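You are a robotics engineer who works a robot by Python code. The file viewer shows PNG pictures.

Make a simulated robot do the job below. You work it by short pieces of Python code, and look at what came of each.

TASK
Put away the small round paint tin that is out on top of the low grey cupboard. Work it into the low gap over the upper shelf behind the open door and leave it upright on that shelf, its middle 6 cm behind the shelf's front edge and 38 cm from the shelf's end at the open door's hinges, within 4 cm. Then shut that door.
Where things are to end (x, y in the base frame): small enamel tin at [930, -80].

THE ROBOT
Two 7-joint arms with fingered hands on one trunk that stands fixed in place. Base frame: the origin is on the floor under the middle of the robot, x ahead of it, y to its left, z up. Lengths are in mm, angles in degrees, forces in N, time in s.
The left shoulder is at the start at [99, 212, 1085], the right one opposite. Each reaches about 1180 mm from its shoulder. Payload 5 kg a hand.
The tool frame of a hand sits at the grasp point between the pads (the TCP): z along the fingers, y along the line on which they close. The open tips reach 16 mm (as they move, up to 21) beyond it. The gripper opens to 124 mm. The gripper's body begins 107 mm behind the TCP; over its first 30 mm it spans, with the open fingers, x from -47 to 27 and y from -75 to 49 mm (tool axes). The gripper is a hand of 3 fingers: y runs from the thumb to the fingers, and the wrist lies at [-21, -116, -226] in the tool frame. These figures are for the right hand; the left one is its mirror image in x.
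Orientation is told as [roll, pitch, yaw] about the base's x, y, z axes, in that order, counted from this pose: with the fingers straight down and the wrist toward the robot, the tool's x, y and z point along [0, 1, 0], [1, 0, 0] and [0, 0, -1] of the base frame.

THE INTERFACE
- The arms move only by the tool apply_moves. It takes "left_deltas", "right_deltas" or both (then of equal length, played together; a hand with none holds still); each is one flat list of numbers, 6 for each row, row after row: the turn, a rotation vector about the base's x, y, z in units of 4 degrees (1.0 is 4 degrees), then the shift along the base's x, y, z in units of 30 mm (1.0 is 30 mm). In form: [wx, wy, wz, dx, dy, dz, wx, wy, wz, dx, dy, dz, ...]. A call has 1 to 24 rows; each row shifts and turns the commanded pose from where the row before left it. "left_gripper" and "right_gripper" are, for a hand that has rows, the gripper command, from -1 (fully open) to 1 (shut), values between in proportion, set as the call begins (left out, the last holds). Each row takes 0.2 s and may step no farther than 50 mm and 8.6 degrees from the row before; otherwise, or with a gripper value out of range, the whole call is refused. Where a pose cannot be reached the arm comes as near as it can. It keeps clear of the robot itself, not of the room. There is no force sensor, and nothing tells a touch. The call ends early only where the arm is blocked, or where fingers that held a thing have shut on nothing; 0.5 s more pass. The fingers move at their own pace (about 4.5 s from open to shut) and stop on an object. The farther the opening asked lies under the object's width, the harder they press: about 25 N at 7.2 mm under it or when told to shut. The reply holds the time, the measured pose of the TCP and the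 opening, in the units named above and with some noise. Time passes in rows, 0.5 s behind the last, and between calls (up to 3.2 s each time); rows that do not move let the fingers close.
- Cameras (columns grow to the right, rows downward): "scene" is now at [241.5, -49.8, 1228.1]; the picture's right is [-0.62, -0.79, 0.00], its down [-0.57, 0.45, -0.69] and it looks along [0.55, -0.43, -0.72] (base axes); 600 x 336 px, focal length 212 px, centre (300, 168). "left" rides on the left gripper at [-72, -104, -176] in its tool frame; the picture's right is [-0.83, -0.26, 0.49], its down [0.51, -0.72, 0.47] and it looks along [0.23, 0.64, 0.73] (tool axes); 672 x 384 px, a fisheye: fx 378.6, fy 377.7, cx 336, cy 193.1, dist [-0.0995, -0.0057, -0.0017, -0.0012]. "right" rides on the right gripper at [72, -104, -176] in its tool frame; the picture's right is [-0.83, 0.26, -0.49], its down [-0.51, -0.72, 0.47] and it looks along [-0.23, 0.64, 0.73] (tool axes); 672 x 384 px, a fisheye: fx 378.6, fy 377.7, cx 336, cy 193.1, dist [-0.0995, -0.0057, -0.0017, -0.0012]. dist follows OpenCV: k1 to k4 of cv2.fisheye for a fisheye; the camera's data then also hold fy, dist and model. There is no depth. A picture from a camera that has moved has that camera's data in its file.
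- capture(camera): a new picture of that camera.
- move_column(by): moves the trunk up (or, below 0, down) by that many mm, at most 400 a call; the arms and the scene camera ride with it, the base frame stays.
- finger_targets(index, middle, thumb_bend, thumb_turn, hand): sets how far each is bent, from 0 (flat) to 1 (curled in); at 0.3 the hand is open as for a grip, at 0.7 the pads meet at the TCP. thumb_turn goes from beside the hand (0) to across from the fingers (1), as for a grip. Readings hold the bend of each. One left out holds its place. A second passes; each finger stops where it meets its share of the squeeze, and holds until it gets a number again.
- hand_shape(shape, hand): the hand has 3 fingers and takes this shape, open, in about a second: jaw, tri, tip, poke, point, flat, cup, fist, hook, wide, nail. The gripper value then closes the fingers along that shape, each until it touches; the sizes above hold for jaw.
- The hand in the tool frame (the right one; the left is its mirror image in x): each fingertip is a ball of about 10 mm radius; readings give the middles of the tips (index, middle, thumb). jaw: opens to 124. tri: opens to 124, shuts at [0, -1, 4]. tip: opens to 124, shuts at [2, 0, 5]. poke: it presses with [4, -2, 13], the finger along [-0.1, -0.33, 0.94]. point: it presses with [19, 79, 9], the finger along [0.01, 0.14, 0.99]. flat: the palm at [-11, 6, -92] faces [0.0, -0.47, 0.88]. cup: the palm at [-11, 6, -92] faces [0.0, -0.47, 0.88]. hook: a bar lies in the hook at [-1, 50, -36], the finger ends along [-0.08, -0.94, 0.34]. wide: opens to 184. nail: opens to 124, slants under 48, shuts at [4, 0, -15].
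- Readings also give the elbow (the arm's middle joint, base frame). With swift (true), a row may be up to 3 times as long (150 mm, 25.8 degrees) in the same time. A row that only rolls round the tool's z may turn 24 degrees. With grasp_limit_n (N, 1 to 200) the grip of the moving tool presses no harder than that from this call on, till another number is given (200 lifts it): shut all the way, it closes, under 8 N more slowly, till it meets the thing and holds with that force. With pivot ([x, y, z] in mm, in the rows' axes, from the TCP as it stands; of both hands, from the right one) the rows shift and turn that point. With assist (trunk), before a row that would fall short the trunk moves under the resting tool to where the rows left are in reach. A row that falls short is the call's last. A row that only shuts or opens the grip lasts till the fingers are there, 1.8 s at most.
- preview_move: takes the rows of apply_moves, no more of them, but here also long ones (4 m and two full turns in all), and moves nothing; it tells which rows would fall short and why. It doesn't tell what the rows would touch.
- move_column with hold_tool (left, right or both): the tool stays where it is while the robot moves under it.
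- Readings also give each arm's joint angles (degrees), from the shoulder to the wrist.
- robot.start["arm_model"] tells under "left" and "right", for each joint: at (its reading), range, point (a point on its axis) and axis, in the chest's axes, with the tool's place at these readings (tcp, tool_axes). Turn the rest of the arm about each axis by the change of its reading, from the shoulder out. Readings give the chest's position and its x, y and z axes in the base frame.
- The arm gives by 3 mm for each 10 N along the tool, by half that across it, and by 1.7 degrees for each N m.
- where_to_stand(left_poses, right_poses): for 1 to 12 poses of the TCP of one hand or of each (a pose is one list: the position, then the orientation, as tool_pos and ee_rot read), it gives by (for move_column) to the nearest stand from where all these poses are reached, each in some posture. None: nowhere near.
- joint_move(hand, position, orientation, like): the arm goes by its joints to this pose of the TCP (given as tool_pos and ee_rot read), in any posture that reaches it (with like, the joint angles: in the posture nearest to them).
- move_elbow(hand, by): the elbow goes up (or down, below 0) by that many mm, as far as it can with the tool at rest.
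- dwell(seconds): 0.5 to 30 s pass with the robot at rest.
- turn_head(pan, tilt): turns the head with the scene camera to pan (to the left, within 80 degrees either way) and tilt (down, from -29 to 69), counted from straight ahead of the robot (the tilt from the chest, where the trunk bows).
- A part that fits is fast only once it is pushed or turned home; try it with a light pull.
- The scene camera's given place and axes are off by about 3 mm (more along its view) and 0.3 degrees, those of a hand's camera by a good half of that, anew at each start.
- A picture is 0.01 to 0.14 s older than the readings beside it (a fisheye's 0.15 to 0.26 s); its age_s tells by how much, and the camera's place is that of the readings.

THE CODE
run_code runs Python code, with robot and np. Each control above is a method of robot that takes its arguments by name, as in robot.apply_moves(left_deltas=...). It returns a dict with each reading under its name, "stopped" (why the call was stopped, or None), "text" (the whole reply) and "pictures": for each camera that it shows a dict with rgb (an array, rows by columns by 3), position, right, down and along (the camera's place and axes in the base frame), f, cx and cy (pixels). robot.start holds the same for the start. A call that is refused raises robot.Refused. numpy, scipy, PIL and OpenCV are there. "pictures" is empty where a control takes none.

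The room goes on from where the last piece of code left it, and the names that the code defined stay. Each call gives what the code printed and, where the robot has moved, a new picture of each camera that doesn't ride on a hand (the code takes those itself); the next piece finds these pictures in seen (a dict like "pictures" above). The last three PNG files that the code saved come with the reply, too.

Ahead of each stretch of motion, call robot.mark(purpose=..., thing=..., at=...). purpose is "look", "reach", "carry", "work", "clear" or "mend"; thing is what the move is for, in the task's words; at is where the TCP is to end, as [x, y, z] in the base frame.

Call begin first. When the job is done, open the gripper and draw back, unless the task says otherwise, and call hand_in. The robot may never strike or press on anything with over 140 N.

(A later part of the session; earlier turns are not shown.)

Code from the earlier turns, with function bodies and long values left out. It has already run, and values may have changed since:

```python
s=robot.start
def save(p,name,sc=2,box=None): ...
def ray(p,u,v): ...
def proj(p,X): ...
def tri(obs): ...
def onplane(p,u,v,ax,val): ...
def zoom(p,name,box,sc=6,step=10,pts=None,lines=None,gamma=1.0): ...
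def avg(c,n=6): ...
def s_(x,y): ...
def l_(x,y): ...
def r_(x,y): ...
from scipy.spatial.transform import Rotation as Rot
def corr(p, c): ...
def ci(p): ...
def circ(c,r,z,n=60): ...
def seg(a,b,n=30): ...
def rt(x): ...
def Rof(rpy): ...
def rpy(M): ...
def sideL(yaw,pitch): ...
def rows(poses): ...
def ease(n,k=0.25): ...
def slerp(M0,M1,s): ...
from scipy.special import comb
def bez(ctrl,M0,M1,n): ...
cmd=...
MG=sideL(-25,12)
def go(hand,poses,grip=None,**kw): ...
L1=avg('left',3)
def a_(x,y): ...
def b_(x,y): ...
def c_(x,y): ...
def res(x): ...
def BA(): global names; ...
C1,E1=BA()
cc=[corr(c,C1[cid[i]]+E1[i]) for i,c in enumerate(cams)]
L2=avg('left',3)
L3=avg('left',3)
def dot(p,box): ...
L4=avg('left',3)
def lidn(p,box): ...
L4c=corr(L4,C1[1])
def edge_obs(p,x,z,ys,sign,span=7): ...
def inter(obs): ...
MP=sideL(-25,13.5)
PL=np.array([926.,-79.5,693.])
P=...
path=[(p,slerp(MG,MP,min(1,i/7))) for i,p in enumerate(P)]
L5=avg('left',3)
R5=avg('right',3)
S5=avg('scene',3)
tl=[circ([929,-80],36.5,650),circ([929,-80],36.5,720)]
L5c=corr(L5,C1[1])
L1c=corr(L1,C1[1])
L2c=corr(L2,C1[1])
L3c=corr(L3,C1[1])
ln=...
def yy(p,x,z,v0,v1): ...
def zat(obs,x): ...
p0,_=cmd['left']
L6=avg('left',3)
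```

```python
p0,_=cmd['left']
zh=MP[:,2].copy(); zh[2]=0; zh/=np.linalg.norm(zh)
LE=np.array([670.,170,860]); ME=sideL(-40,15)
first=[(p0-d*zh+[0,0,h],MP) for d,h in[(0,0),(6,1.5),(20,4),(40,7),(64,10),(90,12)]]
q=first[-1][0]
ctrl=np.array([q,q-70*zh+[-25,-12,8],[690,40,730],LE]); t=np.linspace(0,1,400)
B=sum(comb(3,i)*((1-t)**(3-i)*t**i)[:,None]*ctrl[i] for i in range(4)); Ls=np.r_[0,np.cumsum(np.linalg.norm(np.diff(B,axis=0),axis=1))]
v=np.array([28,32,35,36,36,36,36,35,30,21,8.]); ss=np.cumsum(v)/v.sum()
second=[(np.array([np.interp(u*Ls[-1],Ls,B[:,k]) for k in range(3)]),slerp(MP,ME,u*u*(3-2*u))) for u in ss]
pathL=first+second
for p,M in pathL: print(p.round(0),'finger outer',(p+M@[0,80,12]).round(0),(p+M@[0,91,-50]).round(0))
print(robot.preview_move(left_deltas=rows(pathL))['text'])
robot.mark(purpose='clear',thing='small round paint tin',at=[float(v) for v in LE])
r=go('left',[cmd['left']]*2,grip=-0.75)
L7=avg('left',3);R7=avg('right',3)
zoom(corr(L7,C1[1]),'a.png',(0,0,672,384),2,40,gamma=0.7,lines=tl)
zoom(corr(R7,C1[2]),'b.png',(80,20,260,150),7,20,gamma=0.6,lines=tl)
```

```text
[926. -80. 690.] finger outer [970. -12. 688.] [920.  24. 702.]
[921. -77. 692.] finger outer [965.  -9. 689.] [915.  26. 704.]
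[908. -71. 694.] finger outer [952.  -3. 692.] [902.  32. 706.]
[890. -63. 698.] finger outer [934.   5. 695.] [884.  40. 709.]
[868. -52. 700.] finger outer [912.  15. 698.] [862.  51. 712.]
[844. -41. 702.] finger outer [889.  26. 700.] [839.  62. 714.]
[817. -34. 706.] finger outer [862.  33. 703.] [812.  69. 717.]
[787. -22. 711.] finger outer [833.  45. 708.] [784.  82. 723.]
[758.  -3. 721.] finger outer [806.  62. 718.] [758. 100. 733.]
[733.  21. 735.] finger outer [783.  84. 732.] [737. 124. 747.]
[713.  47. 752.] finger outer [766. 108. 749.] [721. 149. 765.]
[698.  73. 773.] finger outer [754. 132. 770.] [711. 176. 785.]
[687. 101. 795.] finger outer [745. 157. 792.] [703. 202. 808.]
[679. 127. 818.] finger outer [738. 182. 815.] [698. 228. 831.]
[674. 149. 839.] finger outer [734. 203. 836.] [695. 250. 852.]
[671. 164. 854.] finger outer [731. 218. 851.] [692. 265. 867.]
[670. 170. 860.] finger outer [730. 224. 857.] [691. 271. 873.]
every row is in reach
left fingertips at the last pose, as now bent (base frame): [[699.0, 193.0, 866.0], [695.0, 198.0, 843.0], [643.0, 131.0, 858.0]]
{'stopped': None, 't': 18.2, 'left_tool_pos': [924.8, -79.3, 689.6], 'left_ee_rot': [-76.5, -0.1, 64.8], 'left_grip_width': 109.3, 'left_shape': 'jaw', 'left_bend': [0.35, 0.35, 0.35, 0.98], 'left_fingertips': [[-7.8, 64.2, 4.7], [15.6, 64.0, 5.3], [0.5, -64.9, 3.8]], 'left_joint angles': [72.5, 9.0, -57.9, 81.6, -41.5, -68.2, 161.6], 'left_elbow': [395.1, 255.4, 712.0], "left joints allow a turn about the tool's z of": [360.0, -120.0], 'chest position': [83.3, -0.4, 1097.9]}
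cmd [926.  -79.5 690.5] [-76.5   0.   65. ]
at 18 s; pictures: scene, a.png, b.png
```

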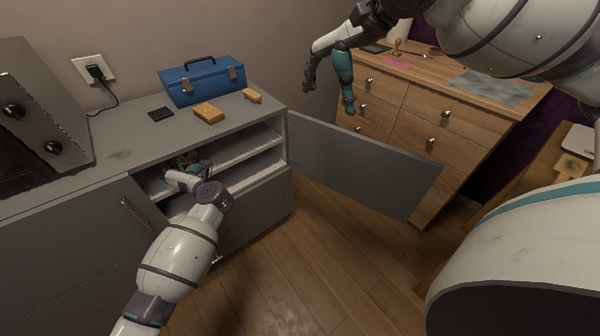

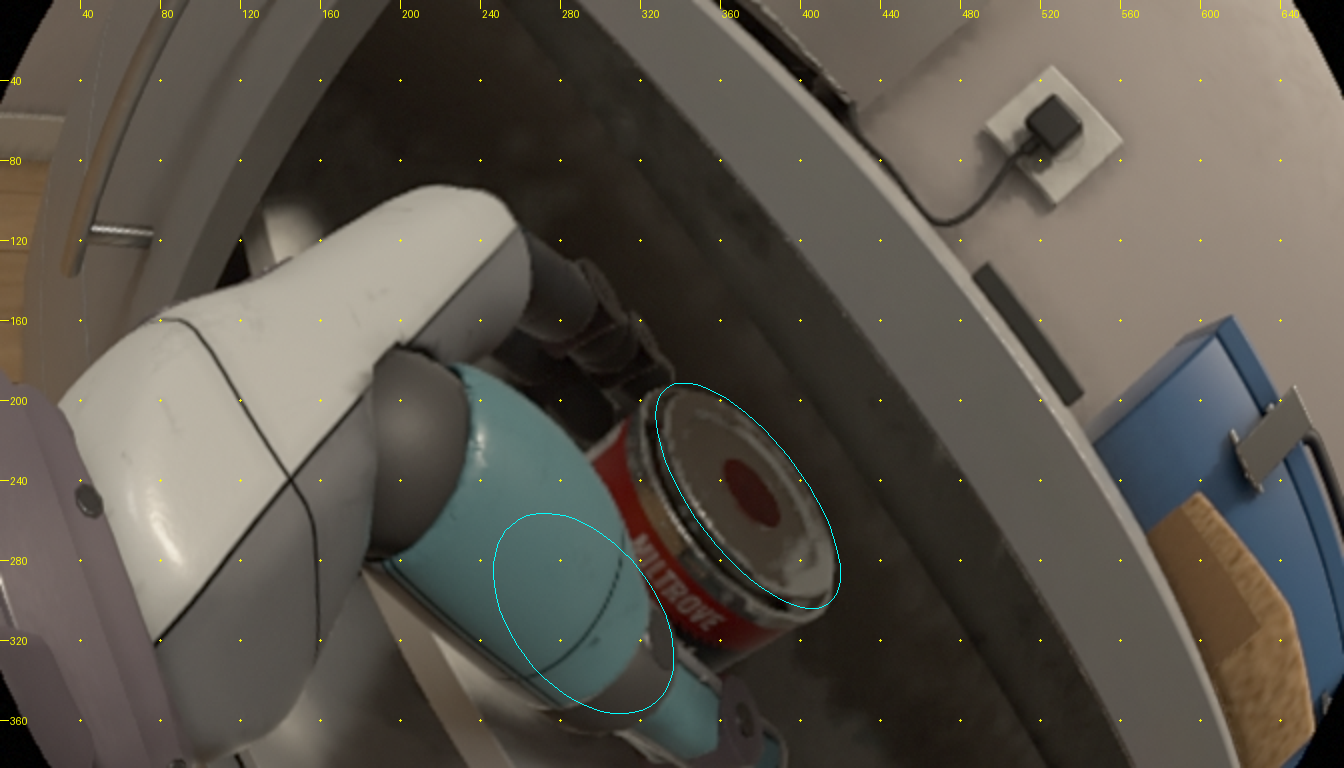

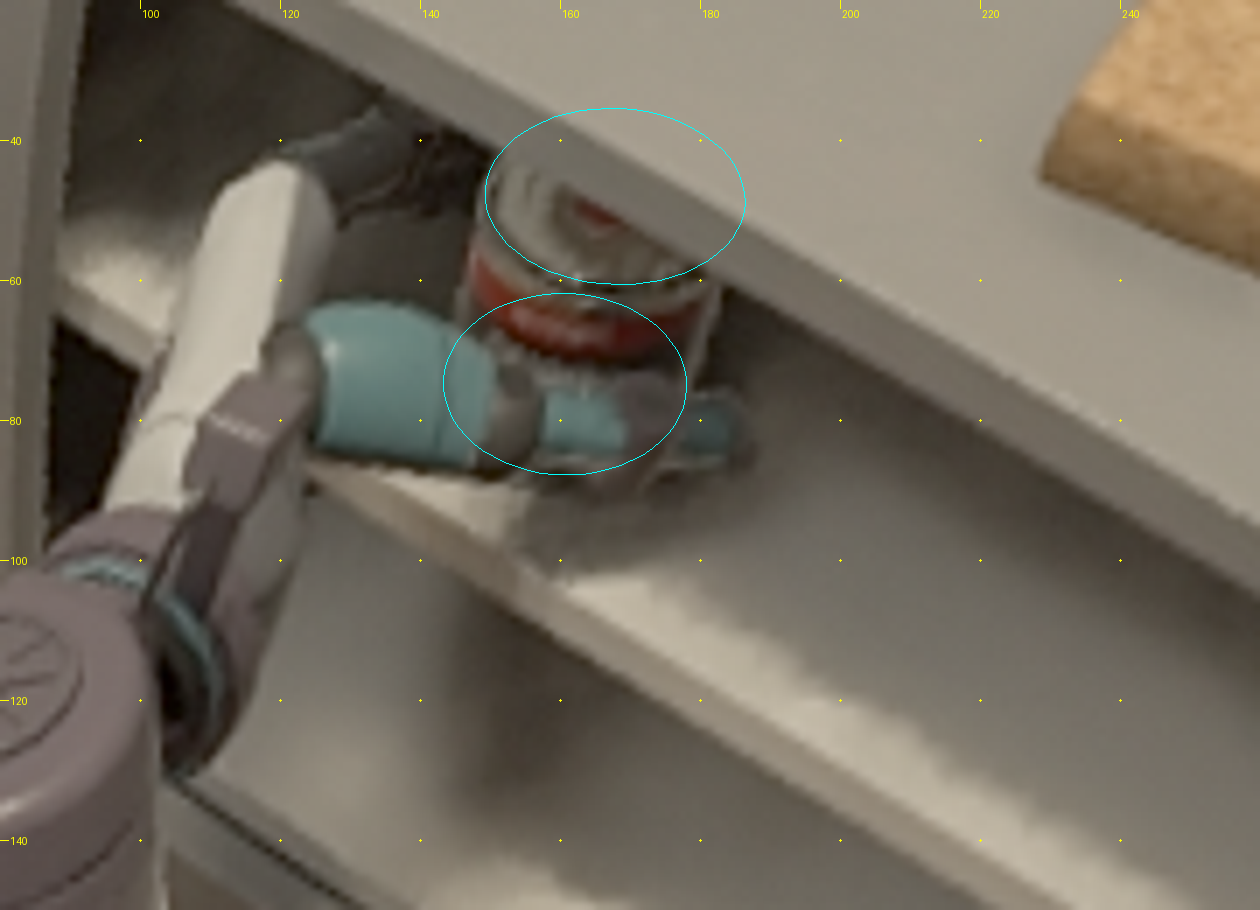

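```python
first=[(np.array(p,float),MP) for p in[[926,-79.5,690.5],[920.5,-77,692],[907,-72,694.5],[888,-67,698],[864,-63,700],[836,-61,702]]]
q=first[-1][0]
ctrl=np.array([q,[740,-58,708],[680,0,730],LE])
B=sum(comb(3,i)*((1-t)**(3-i)*t**i)[:,None]*ctrl[i] for i in range(4)); Ls=np.r_[0,np.cumsum(np.linalg.norm(np.diff(B,axis=0),axis=1))]
second=[(np.array([np.interp(u*Ls[-1],Ls,B[:,k]) for k in range(3)]),slerp(MP,ME,u*u*(3-2*u))) for u in ss]
pathL=first+second
for p,M in pathL: print(p.round(0),(p+M@[0,91,-50]).round(0))
pv=robot.preview_move(left_deltas=rows(pathL))['text']; print(pv)
if 'every row is in reach' in pv:
    robot.mark(purpose='clear',thing='small round paint tin',at=[float(v) for v in LE])
    r=go('left',pathL)
L8=avg('left',3);R8=avg('right',3);S8=avg('scene',3)
tl=[circ([930,-80],36.5,649),circ([930,-80],36.5,719)]
zoom(corr(L8,C1[1]),'a.png',(0,0,672,384),2,40,gamma=0.7,lines=tl)
zoom(corr(R8,C1[2]),'b.png',(80,20,260,150),7,20,gamma=0.6,lines=tl)
zoom(corr(S8,C1[0]),'c.png',(140,120,260,220),9,20,gamma=0.6,lines=tl)
```

```text
[926. -80. 690.] [920.  24. 702.]
[920. -77. 692.] [915.  26. 704.]
[907. -72. 694.] [901.  31. 706.]
[888. -67. 698.] [882.  36. 710.]
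[864. -63. 700.] [858.  40. 712.]
[836. -61. 702.] [830.  42. 714.]
[806. -58. 705.] [801.  45. 716.]
[773. -48. 710.] [770.  55. 722.]
[742. -30. 721.] [742.  73. 733.]
[717.  -4. 737.] [721.  99. 750.]
[700.  26. 756.] [708. 129. 769.]
[688.  57. 777.] [701. 159. 790.]
[680.  88. 799.] [697. 190. 812.]
[675. 119. 822.] [694. 220. 834.]
[672. 145. 841.] [693. 246. 854.]
[670. 163. 855.] [692. 264. 868.]
[670. 170. 860.] [691. 271. 873.]
every row is in reach
left fingertips at the last pose, as now bent (base frame): [[717.0, 214.0, 866.0], [712.0, 218.0, 843.0], [631.0, 118.0, 858.0]]
{'stopped': None, 't': 21.7, 'left_tool_pos': [670.0, 169.6, 859.7], 'left_ee_rot': [-75.1, 0.2, 49.9], 'left_grip_width': 109.8, 'left_shape': 'jaw', 'left_bend': [0.35, 0.35, 0.35, 0.98], 'left_fingertips': [[-7.8, 64.2, 4.7], [15.6, 64.0, 5.3], [0.5, -64.9, 3.8]], 'left_joint angles': [54.2, 58.4, -42.5, 141.1, -16.5, -65.8, 153.4], 'left_elbow': [209.9, 606.5, 835.4], "left joints allow a turn about the tool's z of": [180.0, -90.0], 'chest position': [83.3, -0.3, 1097.5]}
cmd [670. 170. 860.] [-75.   0.  50.]
at 22 s; pictures: scene, a.png, b.png, c.png
```

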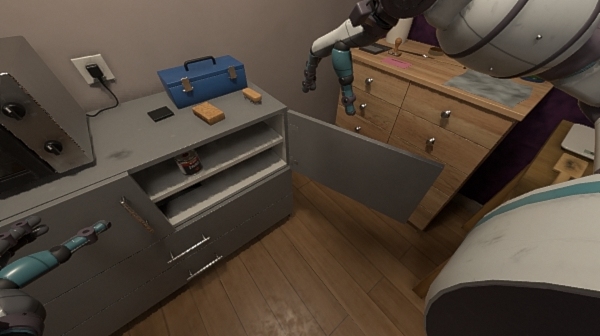

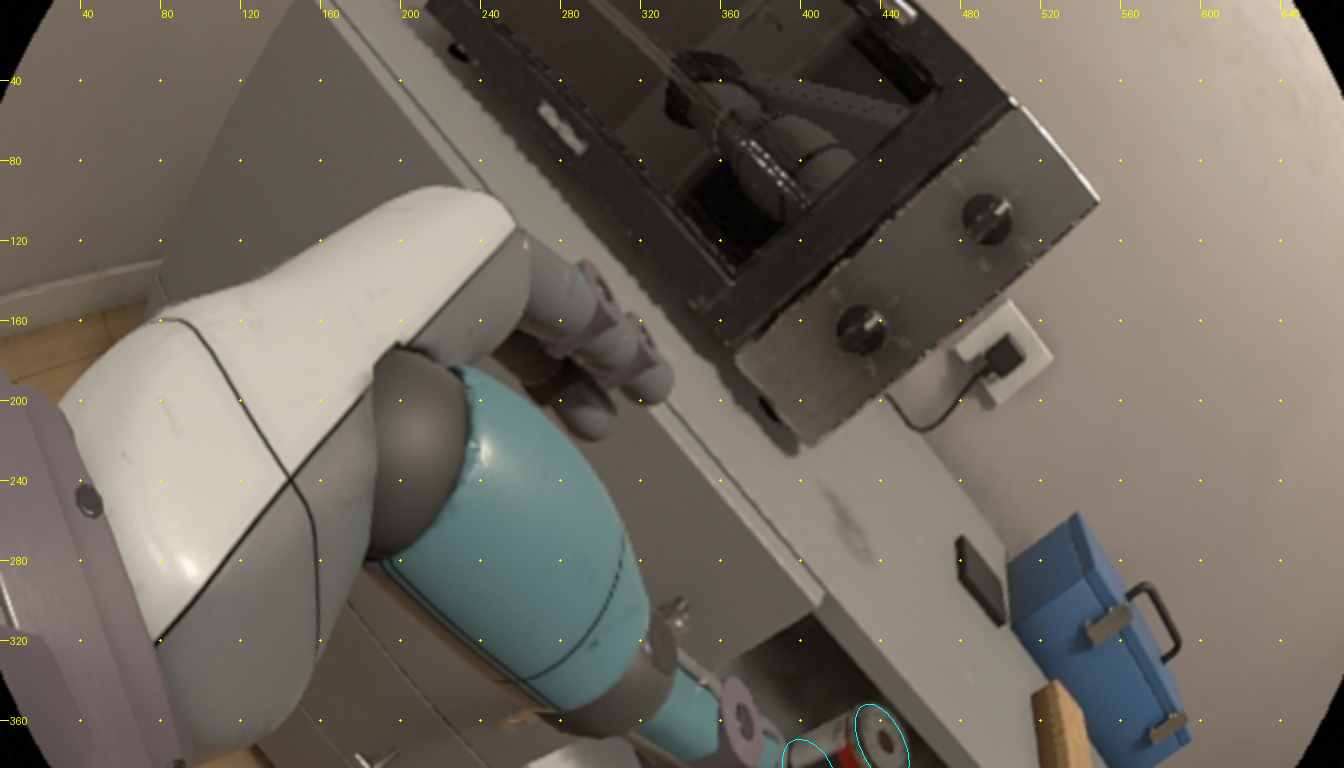

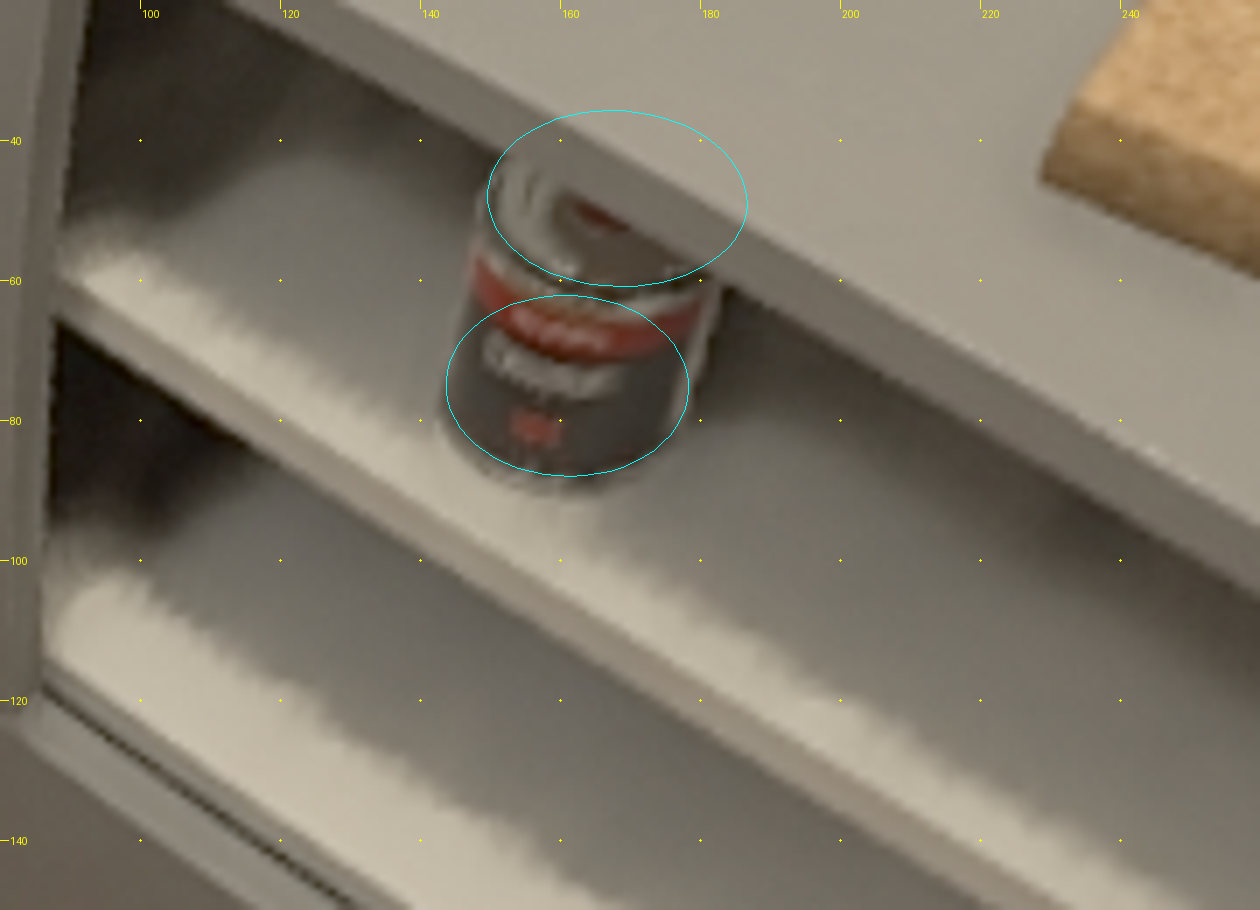

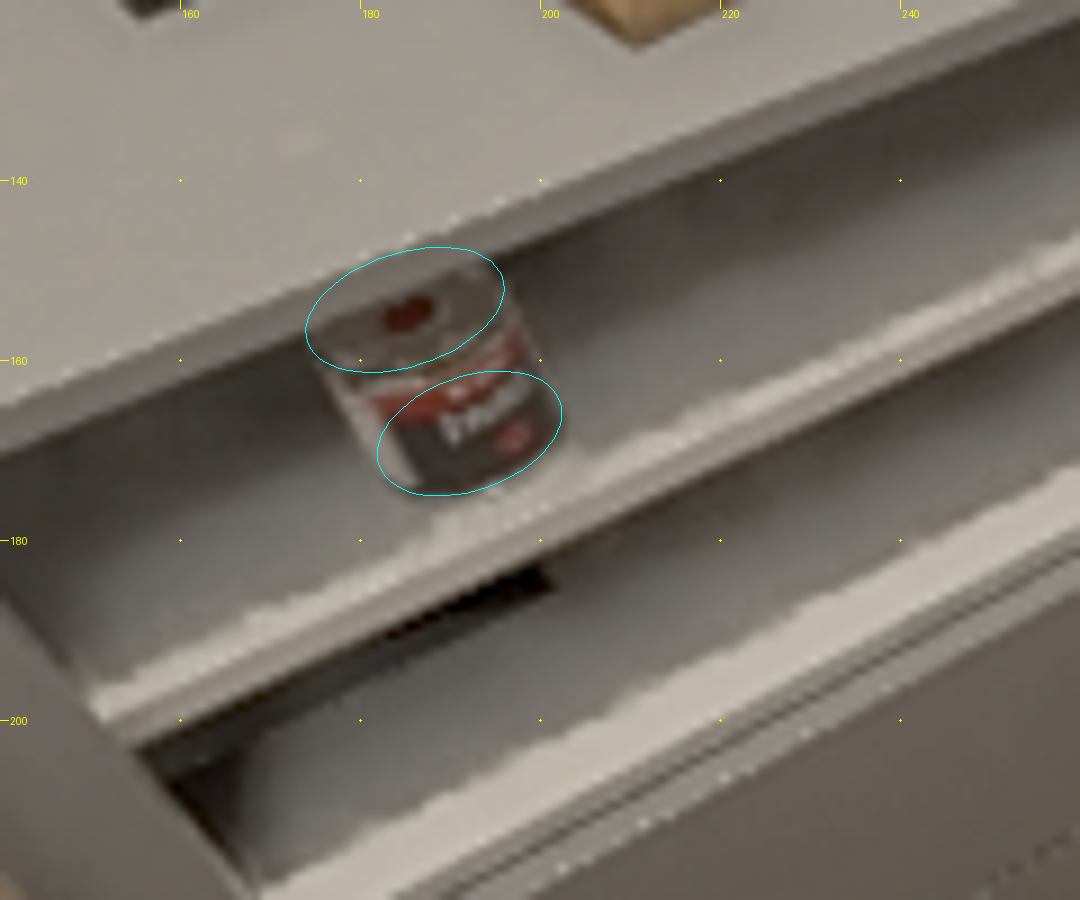

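```python
S8c=corr(S8,C1[0])
for uv in[(465,228),(415,290),(420,297)]: print(uv,onplane(S8c,*uv,2,0))
for z in(500,600,700,750,800): print('table corner',onplane(S8c,564,120,2,z),'chest corner',onplane(S8c,521,120,2,z+100))
print('door',onplane(S8c,270+1224/7,90+524/7,2,795),onplane(S8c,270+137/7,90+137/7,2,795),onplane(S8c,270+122/7,90+152/7,2,795))
zoom(S8c,'a.png',(380,0,600,336),4,20,gamma=0.6)
zoom(corr(L8,C1[1]),'b.png',(370,260,450,340),12,5,gamma=0.8)
H=np.array([839.,-476]); tipR=np.array([9,70.7,4.3])
def doorpose(a,off=10,z=757,rr=360):
    t=np.radians(a); d=np.array([-np.sin(t),np.cos(t)]); n=np.array([np.cos(t),np.sin(t)])
    u=np.clip(a/108,0,1.1); M=Rof([0,-(28-18*u),5+50*u])
    return np.r_[H+rr*d-off*n,z]-M@tipR,M
DP,DM=doorpose(114)
p0,M0=cmd['right']
pathR=bez([p0,[DP[0]+40,DP[1]+60,985],[DP[0],DP[1]-10,920],DP],M0,DM,15)
t_=np.radians(108.2); n_=np.array([np.cos(t_),np.sin(t_)])
for p,M in pathR:
    a=p+M@tipR;b=p+M@[0,-72,2]; print(p.round(0),'tip out',round(-(a[:2]-H)@n_),round(a[2]),'thumb',round(-(b[:2]-H)@n_),round(b[2]),'wrist',(p+M@[-21,-116,-226]).round(0))
print(robot.preview_move(right_deltas=rows(pathR[::3]+[doorpose(a) for a in np.linspace(108,0,16)]))['text'])
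```

```text
(465, 228) [  111.1 -1283.7     0. ]
(415, 290) [ 114.  -713.8    0. ]
(420, 297) [  80.8 -704.6    0. ]
table corner [  112.5 -2015.6   500. ] chest corner [  271.  -1565.5   600. ]
table corner [  130.1 -1745.2   600. ] chest corner [  266.1 -1323.8   700. ]
table corner [  147.7 -1474.7   700. ] chest corner [  261.1 -1082.    800. ]
table corner [  156.5 -1339.5   750. ] chest corner [ 258.7 -961.1  850. ]
table corner [  165.3 -1204.3   800. ] chest corner [ 256.2 -840.3  900. ]
door [ 319.9 -646.9  795. ] [ 838.3 -474.6  795. ] [ 830.8 -459.   795. ]
[ 568. -399.  982.] tip out -144 977 thumb -180 980 wrist [ 452. -420. 1208.]
[ 566. -407.  982.] tip out -139 978 thumb -173 980 wrist [ 450. -430. 1207.]
[ 562. -428.  982.] tip out -123 978 thumb -150 979 wrist [ 446. -458. 1207.]
[ 556. -460.  981.] tip out -100 978 thumb -117 977 wrist [ 440. -499. 1204.]
[ 548. -496.  978.] tip out -74 977 thumb -80 974 wrist [ 433. -546. 1200.]
[ 540. -531.  974.] tip out -48 973 thumb -42 968 wrist [ 427. -592. 1194.]
[ 531. -567.  966.] tip out -24 966 thumb -6 960 wrist [ 421. -638. 1184.]
[ 522. -601.  954.] tip out 0 955 thumb 30 947 wrist [ 415. -682. 1171.]
[ 512. -632.  937.] tip out 21 939 thumb 62 929 wrist [ 410. -724. 1152.]
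[ 503. -658.  913.] tip out 38 916 thumb 90 904 wrist [ 406. -760. 1126.]
[ 495. -678.  883.] tip out 49 886 thumb 112 873 wrist [ 405. -788. 1094.]
[ 490. -690.  848.] tip out 54 853 thumb 126 837 wrist [ 406. -809. 1058.]
[ 486. -696.  812.] tip out 54 817 thumb 136 800 wrist [ 410. -822. 1020.]
[ 485. -697.  780.] tip out 51 786 thumb 141 767 wrist [ 416. -830.  986.]
[ 484. -696.  758.] tip out 48 765 thumb 143 745 wrist [ 420. -833.  963.]
[ 484. -696.  750.] tip out 46 757 thumb 143 737 wrist [ 422. -834.  955.]
right hand would fall short: row 15 (row 15: joint 4 at its end (1 is at the shoulder); short by 11.0 mm and 1.0 degrees; another posture of the arm reaches the last pose; with assist the robot looks for a place from which the rows are in reach)
right fingertips at the last pose, as now bent (base frame): [[829.0, -116.0, 757.0], [832.0, -141.0, 757.0], [703.0, -136.0, 692.0]]
at 22 s; pictures: scene, a.png, b.png
```

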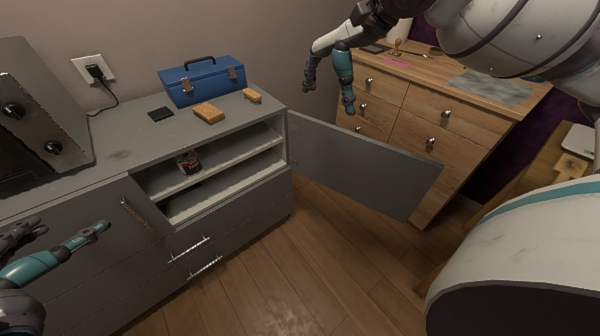

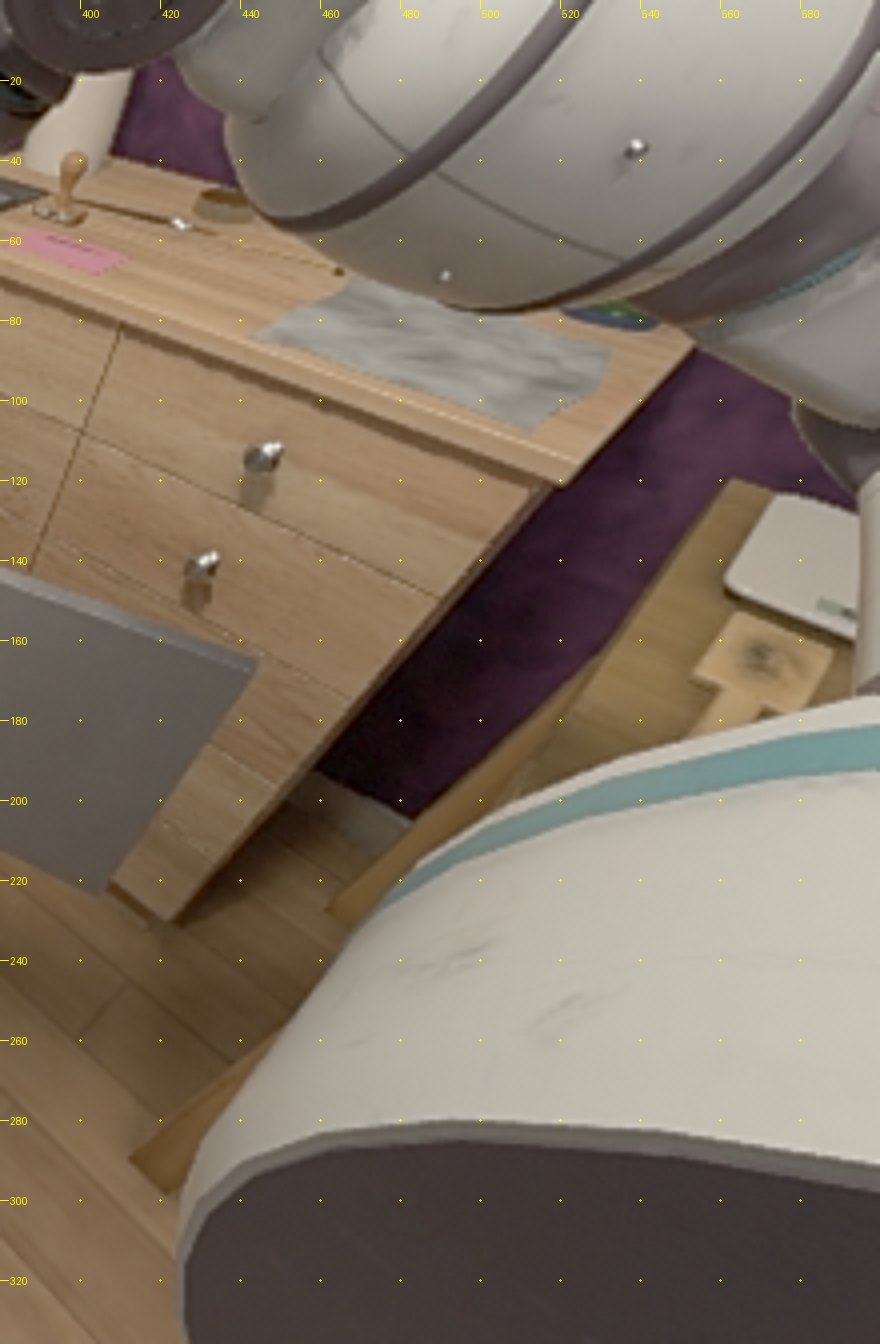

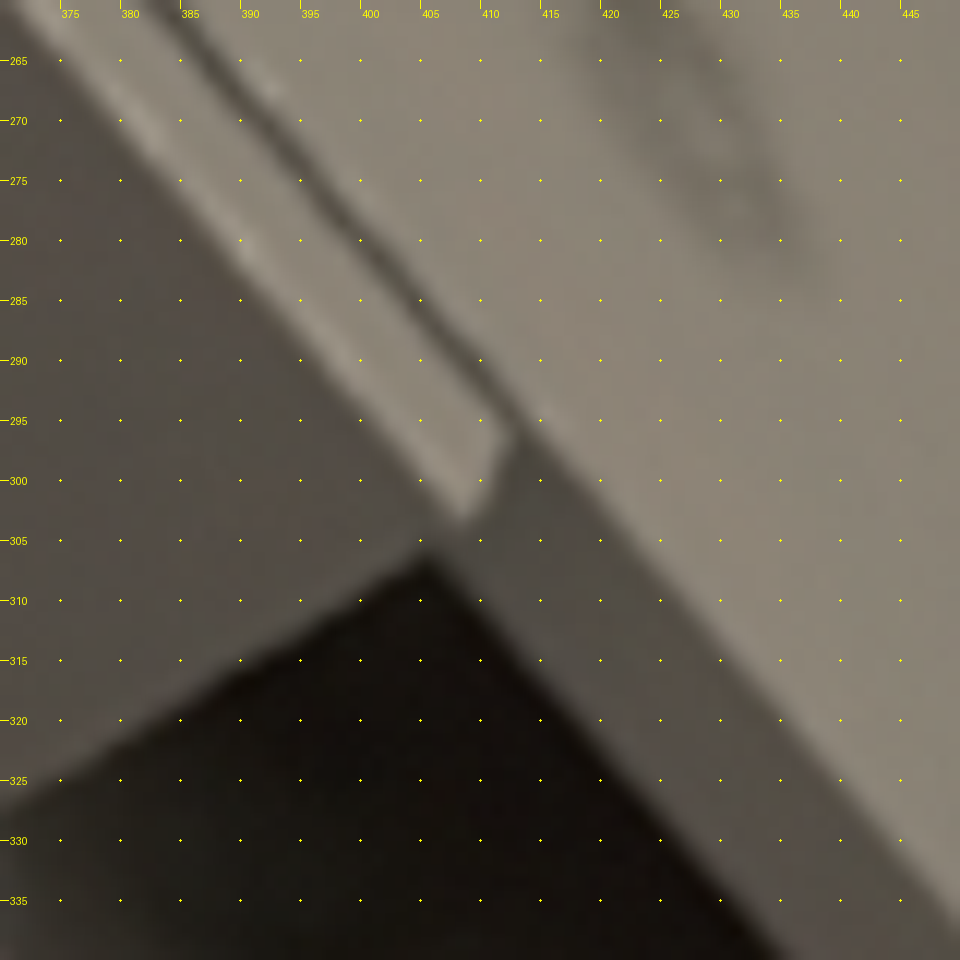

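```python
print('left door corner',tri([(corr(L8,C1[1]),370+463/12,260+525/12),(cc[2],50+157/4,35/4),(cc[1],350+104/4,716/4),(L2c,69,92),(L3c,80,125.5)]))
def doorpose(a,off=10,z=760,rr=330):
    t=np.radians(a); d=np.array([-np.sin(t),np.cos(t)]); n=np.array([np.cos(t),np.sin(t)])
    u=np.clip(a/108,0,1.0); w=1-(1-u)**2; M=Rof([0,-(25-17*w),20+38*w])
    return np.r_[H+rr*d-off*n,z]-M@tipR,M
sh=np.array([99,-212,1085])
for a in np.linspace(108,0,10):
    p,M=doorpose(a); w=p+M@[-21,-116,-226]; print(round(a),p.round(0),rpy(M).round(0),w.round(0),round(np.linalg.norm(w-sh)))
DP,DM=doorpose(113.5)
pathR=bez([p0,[DP[0]+30,DP[1]+60,960],[DP[0],DP[1]-10,900],DP],M0,DM,14)
for p,M in pathR:
    a=p+M@tipR;b=p+M@[0,-72,2]; print(p.round(0),'tip out',round(-(a[:2]-H)@n_),round(a[2]),'thumb',round(-(b[:2]-H)@n_),round(b[2]))
print(robot.preview_move(right_deltas=rows(pathR[::2]+[doorpose(a) for a in np.linspace(108,0,16)]))['text'])
```

```text
left door corner (array([839.4,  74.7, 795.4]), [[-0.4, 3.4], [-1.4, -0.7], [-0.5, 0.5], [0.7, -1.0], [3.5, 2.0]])
108 [ 498. -652.  754.] [-0. -8. 58.] [ 439. -787.  962.] 679
96 [ 482. -585.  754.] [-0. -8. 58.] [ 420. -720.  961.] 614
84 [ 478. -515.  753.] [-0. -9. 56.] [ 412. -651.  959.] 554
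72 [ 488. -446.  752.] [  0. -10.  54.] [ 414. -582.  955.] 503
60 [ 511. -380.  750.] [  0. -11.  50.] [ 426. -515.  949.] 466
48 [ 545. -319.  748.] [  0. -13.  46.] [ 447. -453.  941.] 447
36 [ 591. -267.  745.] [ -0. -16.  41.] [ 475. -396.  932.] 446
24 [ 645. -225.  742.] [  0. -18.  35.] [ 508. -346.  920.] 461
12 [ 705. -195.  738.] [  0. -21.  28.] [ 547. -303.  906.] 491
0 [ 770. -177.  734.] [  0. -25.  20.] [ 589. -265.  890.] 530
[ 568. -399.  982.] tip out -144 977 thumb -180 980
[ 567. -407.  981.] tip out -138 977 thumb -172 979
[ 564. -430.  978.] tip out -122 975 thumb -147 976
[ 559. -462.  974.] tip out -98 971 thumb -112 970
[ 554. -498.  967.] tip out -72 966 thumb -74 963
[ 548. -533.  959.] tip out -47 958 thumb -36 954
[ 542. -567.  948.] tip out -22 948 thumb 1 942
[ 535. -600.  933.] tip out 1 934 thumb 36 926
[ 528. -630.  912.] tip out 21 914 thumb 69 904
[ 522. -654.  886.] tip out 37 888 thumb 96 877
[ 516. -671.  854.] tip out 45 857 thumb 115 844
[ 513. -680.  818.] tip out 48 823 thumb 128 808
[ 511. -682.  785.] tip out 45 790 thumb 135 774
[ 511. -682.  763.] tip out 42 768 thumb 137 751
[ 511. -681.  754.] tip out 40 760 thumb 138 742
every row is in reach
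right fingertips at the last pose, as now bent (base frame): [[829.0, -146.0, 760.0], [839.0, -169.0, 760.0], [709.0, -199.0, 701.0]]
at 22 s; pictures: scene
```

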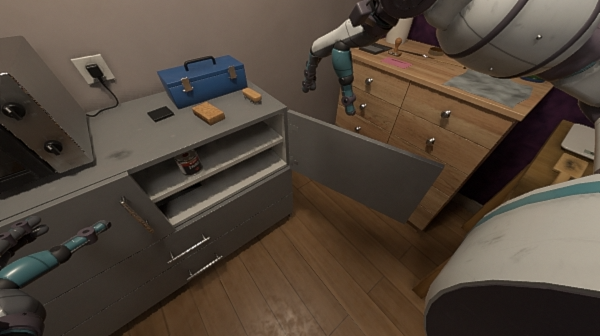

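```python
tipM=np.array([-16.3,71.8,4.9])
def doorpose(a,off=10,z=760,rr=330):
    t=np.radians(a); d=np.array([-np.sin(t),np.cos(t)]); n=np.array([np.cos(t),np.sin(t)])
    u=np.clip(a/108,0,1.0); w=1-(1-u)**2; M=Rof([0,-(27-19*w),4+54*w])
    lead=max(0,(M@(tipM-tipR))[:2]@n)
    return np.r_[H+rr*d-(off+lead)*n,z]-M@tipR,M
pv=robot.preview_move(right_deltas=rows(pathR[::2]+[doorpose(a) for a in np.linspace(108,0,16)]))['text'];print(pv)
if 'every row is in reach' in pv:
    robot.mark(purpose='reach',thing='open door',at=[float(v) for v in DP])
    r=go('right',pathR)
R9=avg('right',2);S9=avg('scene',2)
def doorl(a,z=795.5):
    t=np.radians(a); d=np.array([-np.sin(t),np.cos(t)]); n=np.array([np.cos(t),np.sin(t)])
    return [seg(np.r_[H,z],np.r_[H+546*d,z]),seg(np.r_[H+17*n,z],np.r_[H+17*n+546*d,z])]
zoom(corr(R9,C1[2]),'a.png',(0,0,672,384),2,40,gamma=0.7,lines=doorl(108.2))
zoom(corr(S9,C1[0]),'b.png',(260,40,560,260),4,20,gamma=0.7,lines=doorl(108.2))
```

```text
every row is in reach
right fingertips at the last pose, as now bent (base frame): [[826.0, -146.0, 761.0], [829.0, -171.0, 760.0], [698.0, -164.0, 697.0]]
{'stopped': None, 't': 24.8, 'right_tool_pos': [511.0, -682.0, 754.1], 'right_ee_rot': [0.0, -8.0, 57.9], 'right_grip_width': 123.8, 'right_shape': 'jaw', 'right_bend': [0.3, 0.3, 0.3, 0.97], 'right_fingertips': [[9.0, 70.5, 4.3], [-16.3, 71.8, 4.9], [0.0, -71.9, 2.0]], 'right_joint angles': [23.8, 56.2, 39.0, 88.2, 98.9, -97.4, -70.4], 'right_elbow': [76.3, -621.5, 837.5], "right joints allow a turn about the tool's z of": [220.0, -110.0], 'chest position': [83.2, -0.5, 1097.5]}
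cmd [ 510.6 -681.4  754.4] [ 0. -8. 58.]
at 25 s; pictures: scene, a.png, b.png
```

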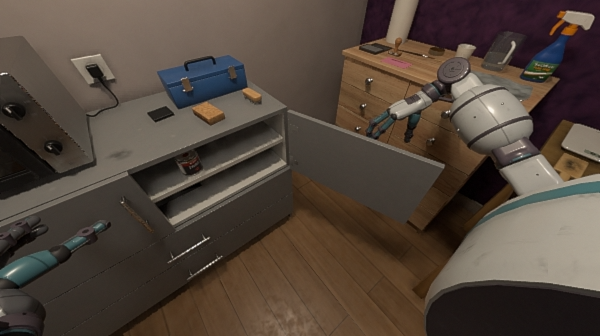

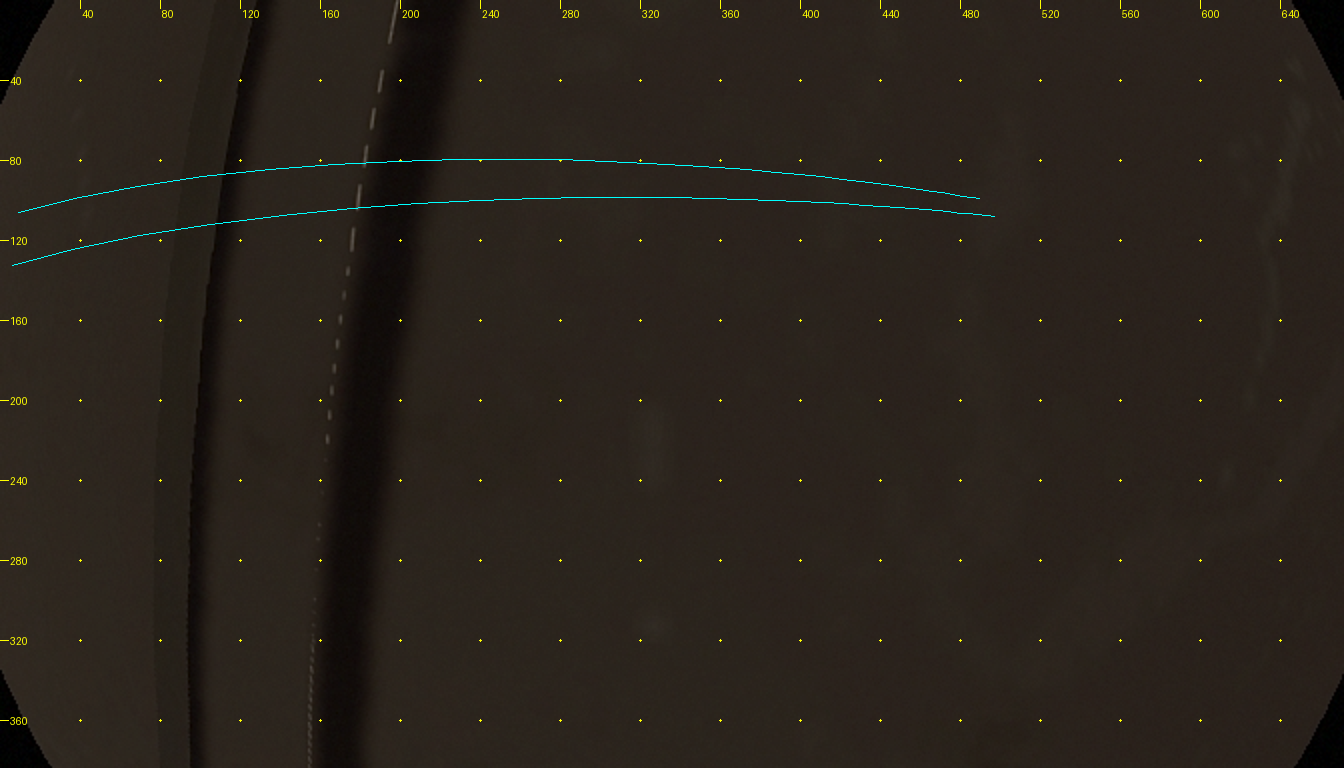

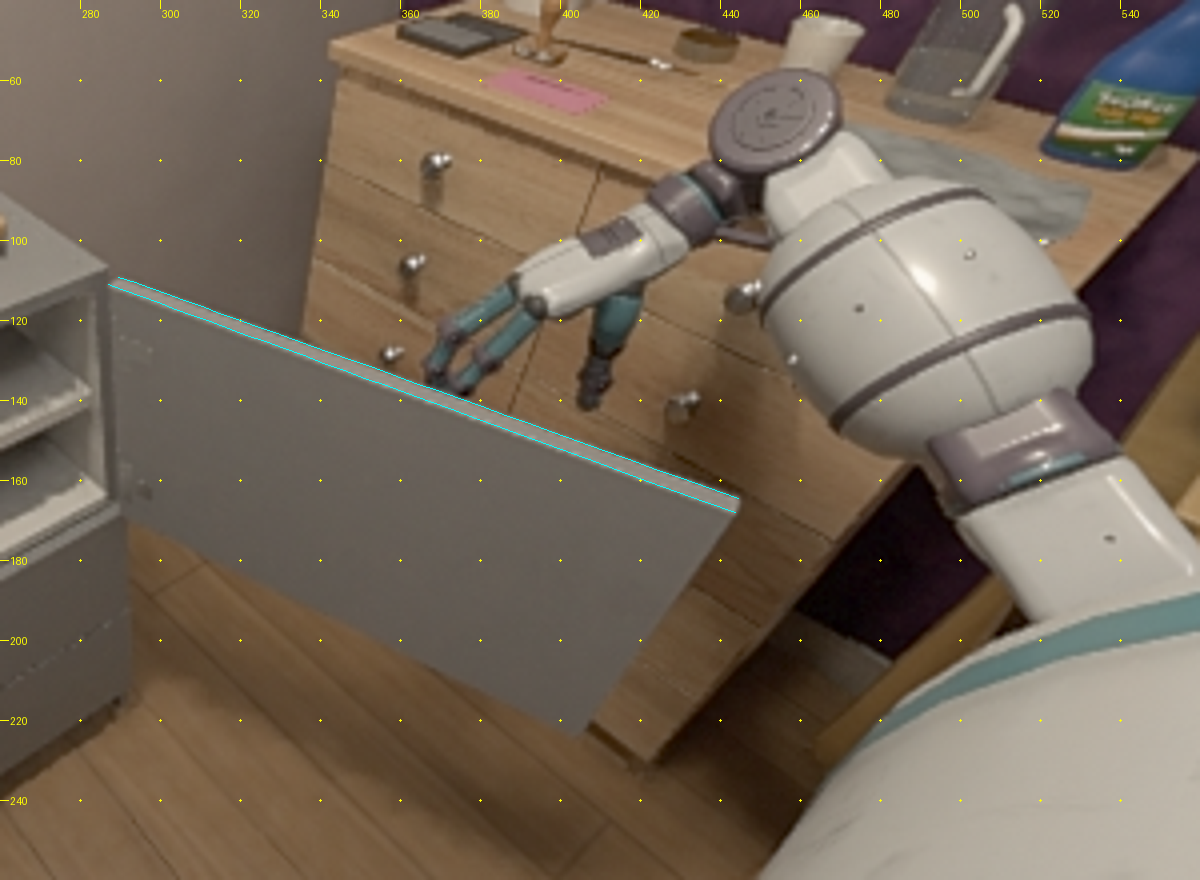

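```python
AM=s['arm_model']; CA=np.array(s['chest axes']).T; CP=np.array(s['chest position'])
def fk(hand,q):
    m=AM[hand]; Rr=np.eye(3); t=np.zeros(3); P=[];A=[]
    for i in range(7):
        p=Rr@np.array(m['point'][i])+t; a=Rr@np.array(m['axis'][i]); a/=np.linalg.norm(a); P.append(CP+CA@p);A.append(CA@a)
        Q=Rot.from_rotvec(a*np.radians(q[i]-m['at'][i])).as_matrix(); Rr=Q@Rr; t=Q@(t-p)+p
    return CP+CA@(Rr@np.array(m['tcp'])+t), CA@Rr@np.array(m['tool_axes']).T, np.array(P),np.array(A)
def ik(hand,q,p,M,ez=None):
    q=np.array(q,float)
    for _ in range(60):
        x,X,P,A=fk(hand,q); J=np.vstack([np.cross(A,x-P).T/300,A.T]); e=np.r_[(p-x)/300,Rot.from_matrix(M@X.T).as_rotvec()]
        if ez is not None:
            j=np.zeros(7); j[:3]=np.cross(A[:3],P[3]-P[:3])[:,2]/300; J=np.vstack([J,j]); e=np.r_[e,(ez-P[3][2])/300]
        if np.linalg.norm(e)<1e-4: break
        d=np.linalg.pinv(J)@e; q+=np.degrees(d*min(1,0.05/np.abs(d).max()))
    return q
def segd(a,b,X): 
    t=np.clip((X-a)@(b-a)/((b-a)@(b-a)),0,1); return np.linalg.norm(X-a-t[...,None]*(b-a),axis=-1).min()
q=s['right_joint angles']
for p,M in pathR: q=ik('right',q,p,M)
print('min-norm prediction',q.round(0),fk('right',q)[2][3].round(0)); qn=np.array(r['right_joint angles']); print('actual',qn,fk('right',qn)[2][3].round(0),fk('right',qn)[0].round(0))
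for ez in(None,920,1000):
    q=ik('right',qn,DP,DM,ez); print('ez',ez)
    for a in[113.5,105,95,85,75,60,45,30,15,0]:
        p,M=doorpose(a); q=ik('right',q,p,M); x,X,P,A=fk('right',q); D=doorl(min(a,108))[0]; cam=x+X@[72,-104,-176]
        print(a,q.round(0),'elbow',P[3].round(0),'fore-door',round(segd(P[3],P[5],D)),'upper-door',round(segd(P[1],P[3],D)),'cam-fore',round(segd(P[4],P[5],cam[None])))
```

```text
min-norm prediction [  27.   54.   40.   88.   96. -100.  -70.] [  83. -613.  822.]
actual [ 23.8  56.2  39.   88.2  98.9 -97.4 -70.4] [  73. -622.  838.] [ 511. -683.  755.]
ez None
113.5 [ 24.  56.  39.  88.  99. -97. -70.] elbow [  73. -622.  838.] fore-door 140 upper-door 251 cam-fore 36
105 [ 20.  52.  42.  97.  98. -97. -66.] elbow [  49. -606.  816.] fore-door 137 upper-door 264 cam-fore 40
95 [ 17.  49.  43. 107.  97. -95. -60.] elbow [  28. -587.  795.] fore-door 167 upper-door 259 cam-fore 49
85 [ 16.  45.  42. 115.  95. -92. -53.] elbow [  15. -570.  777.] fore-door 214 upper-door 266 cam-fore 59
75 [ 16.  43.  39. 122.  91. -88. -46.] elbow [  11. -554.  761.] fore-door 266 upper-door 290 cam-fore 71
60 [ 19.  40.  30. 130.  81. -81. -33.] elbow [  25. -535.  739.] fore-door 284 upper-door 359 cam-fore 88
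45 [ 26.  37.  19. 134.  66. -76. -20.] elbow [  63. -508.  709.] fore-door 287 upper-door 456 cam-fore 100
30 [ 33.  30.   7. 135.  47. -74.  -8.] elbow [ 115. -452.  671.] fore-door 288 upper-door 565 cam-fore 105
15 [ 40.  19.  -2. 131.  25. -72.   1.] elbow [ 164. -370.  637.] fore-door 290 upper-door 631 cam-fore 106
0 [ 45.   8.  -7. 123.   2. -67.   8.] elbow [ 207. -274.  622.] fore-door 293 upper-door 655 cam-fore 106
ez 920
113.5 [  7.  66.  39.  88. 112. -84. -74.] elbow [  40. -658.  920.] fore-door 186 upper-door 307 cam-fore 56
105 [  4.  62.  43.  97. 109. -83. -69.] elbow [  13. -646.  900.] fore-door 181 upper-door 315 cam-fore 59
95 [  1.  59.  45. 107. 107. -80. -63.] elbow [ -10. -633.  884.] fore-door 213 upper-door 310 cam-fore 66
85 [  0.  56.  44. 115. 104. -76. -56.] elbow [ -23. -624.  873.] fore-door 256 upper-door 315 cam-fore 76
75 [  0.  56.  41. 122. 100. -70. -47.] elbow [ -26. -620.  867.] fore-door 278 upper-door 334 cam-fore 87
60 [  3.  58.  31. 130.  89. -59. -32.] elbow [  -5. -627.  868.] fore-door 284 upper-door 389 cam-fore 101
45 [ 15.  61.  13. 134.  70. -51.  -9.] elbow [  51. -633.  860.] fore-door 287 upper-door 473 cam-fore 106
30 [ 33.  51.  -4. 135.  47. -57.   9.] elbow [ 117. -581.  779.] fore-door 288 upper-door 586 cam-fore 106
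15 [ 42.  36. -13. 131.  25. -64.  19.] elbow [ 176. -489.  701.] fore-door 290 upper-door 644 cam-fore 106
0 [ 48.  23. -18. 123.   3. -66.  26.] elbow [ 226. -385.  657.] fore-door 293 upper-door 628 cam-fore 106
ez 1000
113.5 [-15.  74.  48.  88. 124. -74. -80.] elbow [  32. -679. 1000.] fore-door 218 upper-door 353 cam-fore 71
105 [-17.  70.  51.  97. 121. -72. -74.] elbow [   3. -671.  984.] fore-door 212 upper-door 358 cam-fore 74
95 [-18.  67.  52. 107. 117. -68. -68.] elbow [ -21. -663.  973.] fore-door 243 upper-door 350 cam-fore 80
85 [-20.  65.  52. 115. 114. -63. -60.] elbow [ -33. -659.  970.] fore-door 271 upper-door 349 cam-fore 88
75 [-21.  66.  50. 122. 109. -55. -52.] elbow [ -30. -660.  974.] fore-door 278 upper-door 359 cam-fore 97
60 [-22.  72.  44. 130.  97. -40. -33.] elbow [   8. -675.  998.] fore-door 284 upper-door 394 cam-fore 106
45 [-20.  85.  35. 134.  66. -25.   8.] elbow [  99. -691. 1050.] fore-door 287 upper-door 473 cam-fore 106
30 [-35. 102.  43. 135.  15. -28.  72.] elbow [ 228. -674. 1102.] fore-door 288 upper-door 588 cam-fore 106
15 [-47. 116.  54. 131.   2. -46.  95.] elbow [ 333. -631. 1092.] fore-door 290 upper-door 607 cam-fore 106
0 [-53. 128.  60. 123.   1. -63. 106.] elbow [ 419. -569. 1072.] fore-door 293 upper-door 511 cam-fore 106
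at 25 s; pictures: none, as the robot has not moved
```

```python
robot.mark(purpose='reach',thing='open door',at=[float(v) for v in DP])
r=robot.move_elbow(hand='right',by=90); print({k:v for k,v in r.items() if k.startswith('right') or k=='stopped'})
v=np.array([1.2,2,2,2.2,3,4,4.8,5.2,5.4,5.4,5.4,5.4,5.4,5.4,5.4,5.4,5.4,5.2,4.8,4.3,3.7,3,2,1.]); ang=113.5-np.r_[0,np.cumsum(v)]/v.sum()*(113.5-9)
print(ang.round(1))
pathD=[cmd['right']]+[doorpose(a) for a in ang[1:]]
print(robot.preview_move(right_deltas=rows(pathD))['text'])
S10=avg('scene',2)
zoom(corr(S10,C1[0]),'b.png',(260,40,600,260),4,20,gamma=0.7,lines=doorl(108.2))
```

```text
{'stopped': None, 'right_tool_pos': [511.3, -681.2, 753.0], 'right_ee_rot': [0.1, -7.9, 58.2], 'right_grip_width': 123.8, 'right_shape': 'jaw', 'right_bend': [0.3, 0.3, 0.3, 0.97], 'right_fingertips': [[9.0, 70.5, 4.3], [-16.3, 71.8, 4.9], [0.0, -71.9, 2.0]], 'right_joint angles': [4.6, 67.4, 40.0, 88.2, 113.9, -82.9, -75.0], 'right_elbow': [39.2, -660.8, 930.5]}
[113.5 112.2 110.1 107.9 105.5 102.3  98.   92.8  87.2  81.4  75.6  69.8
  63.9  58.1  52.3  46.5  40.7  34.9  29.3  24.1  19.5  15.5  12.2  10.1
   9. ]
every row is in reach
right fingertips at the last pose, as now bent (base frame): [[774.0, -152.0, 760.0], [781.0, -177.0, 759.0], [648.0, -190.0, 704.0]]
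at 26 s; pictures: scene, b.png
```

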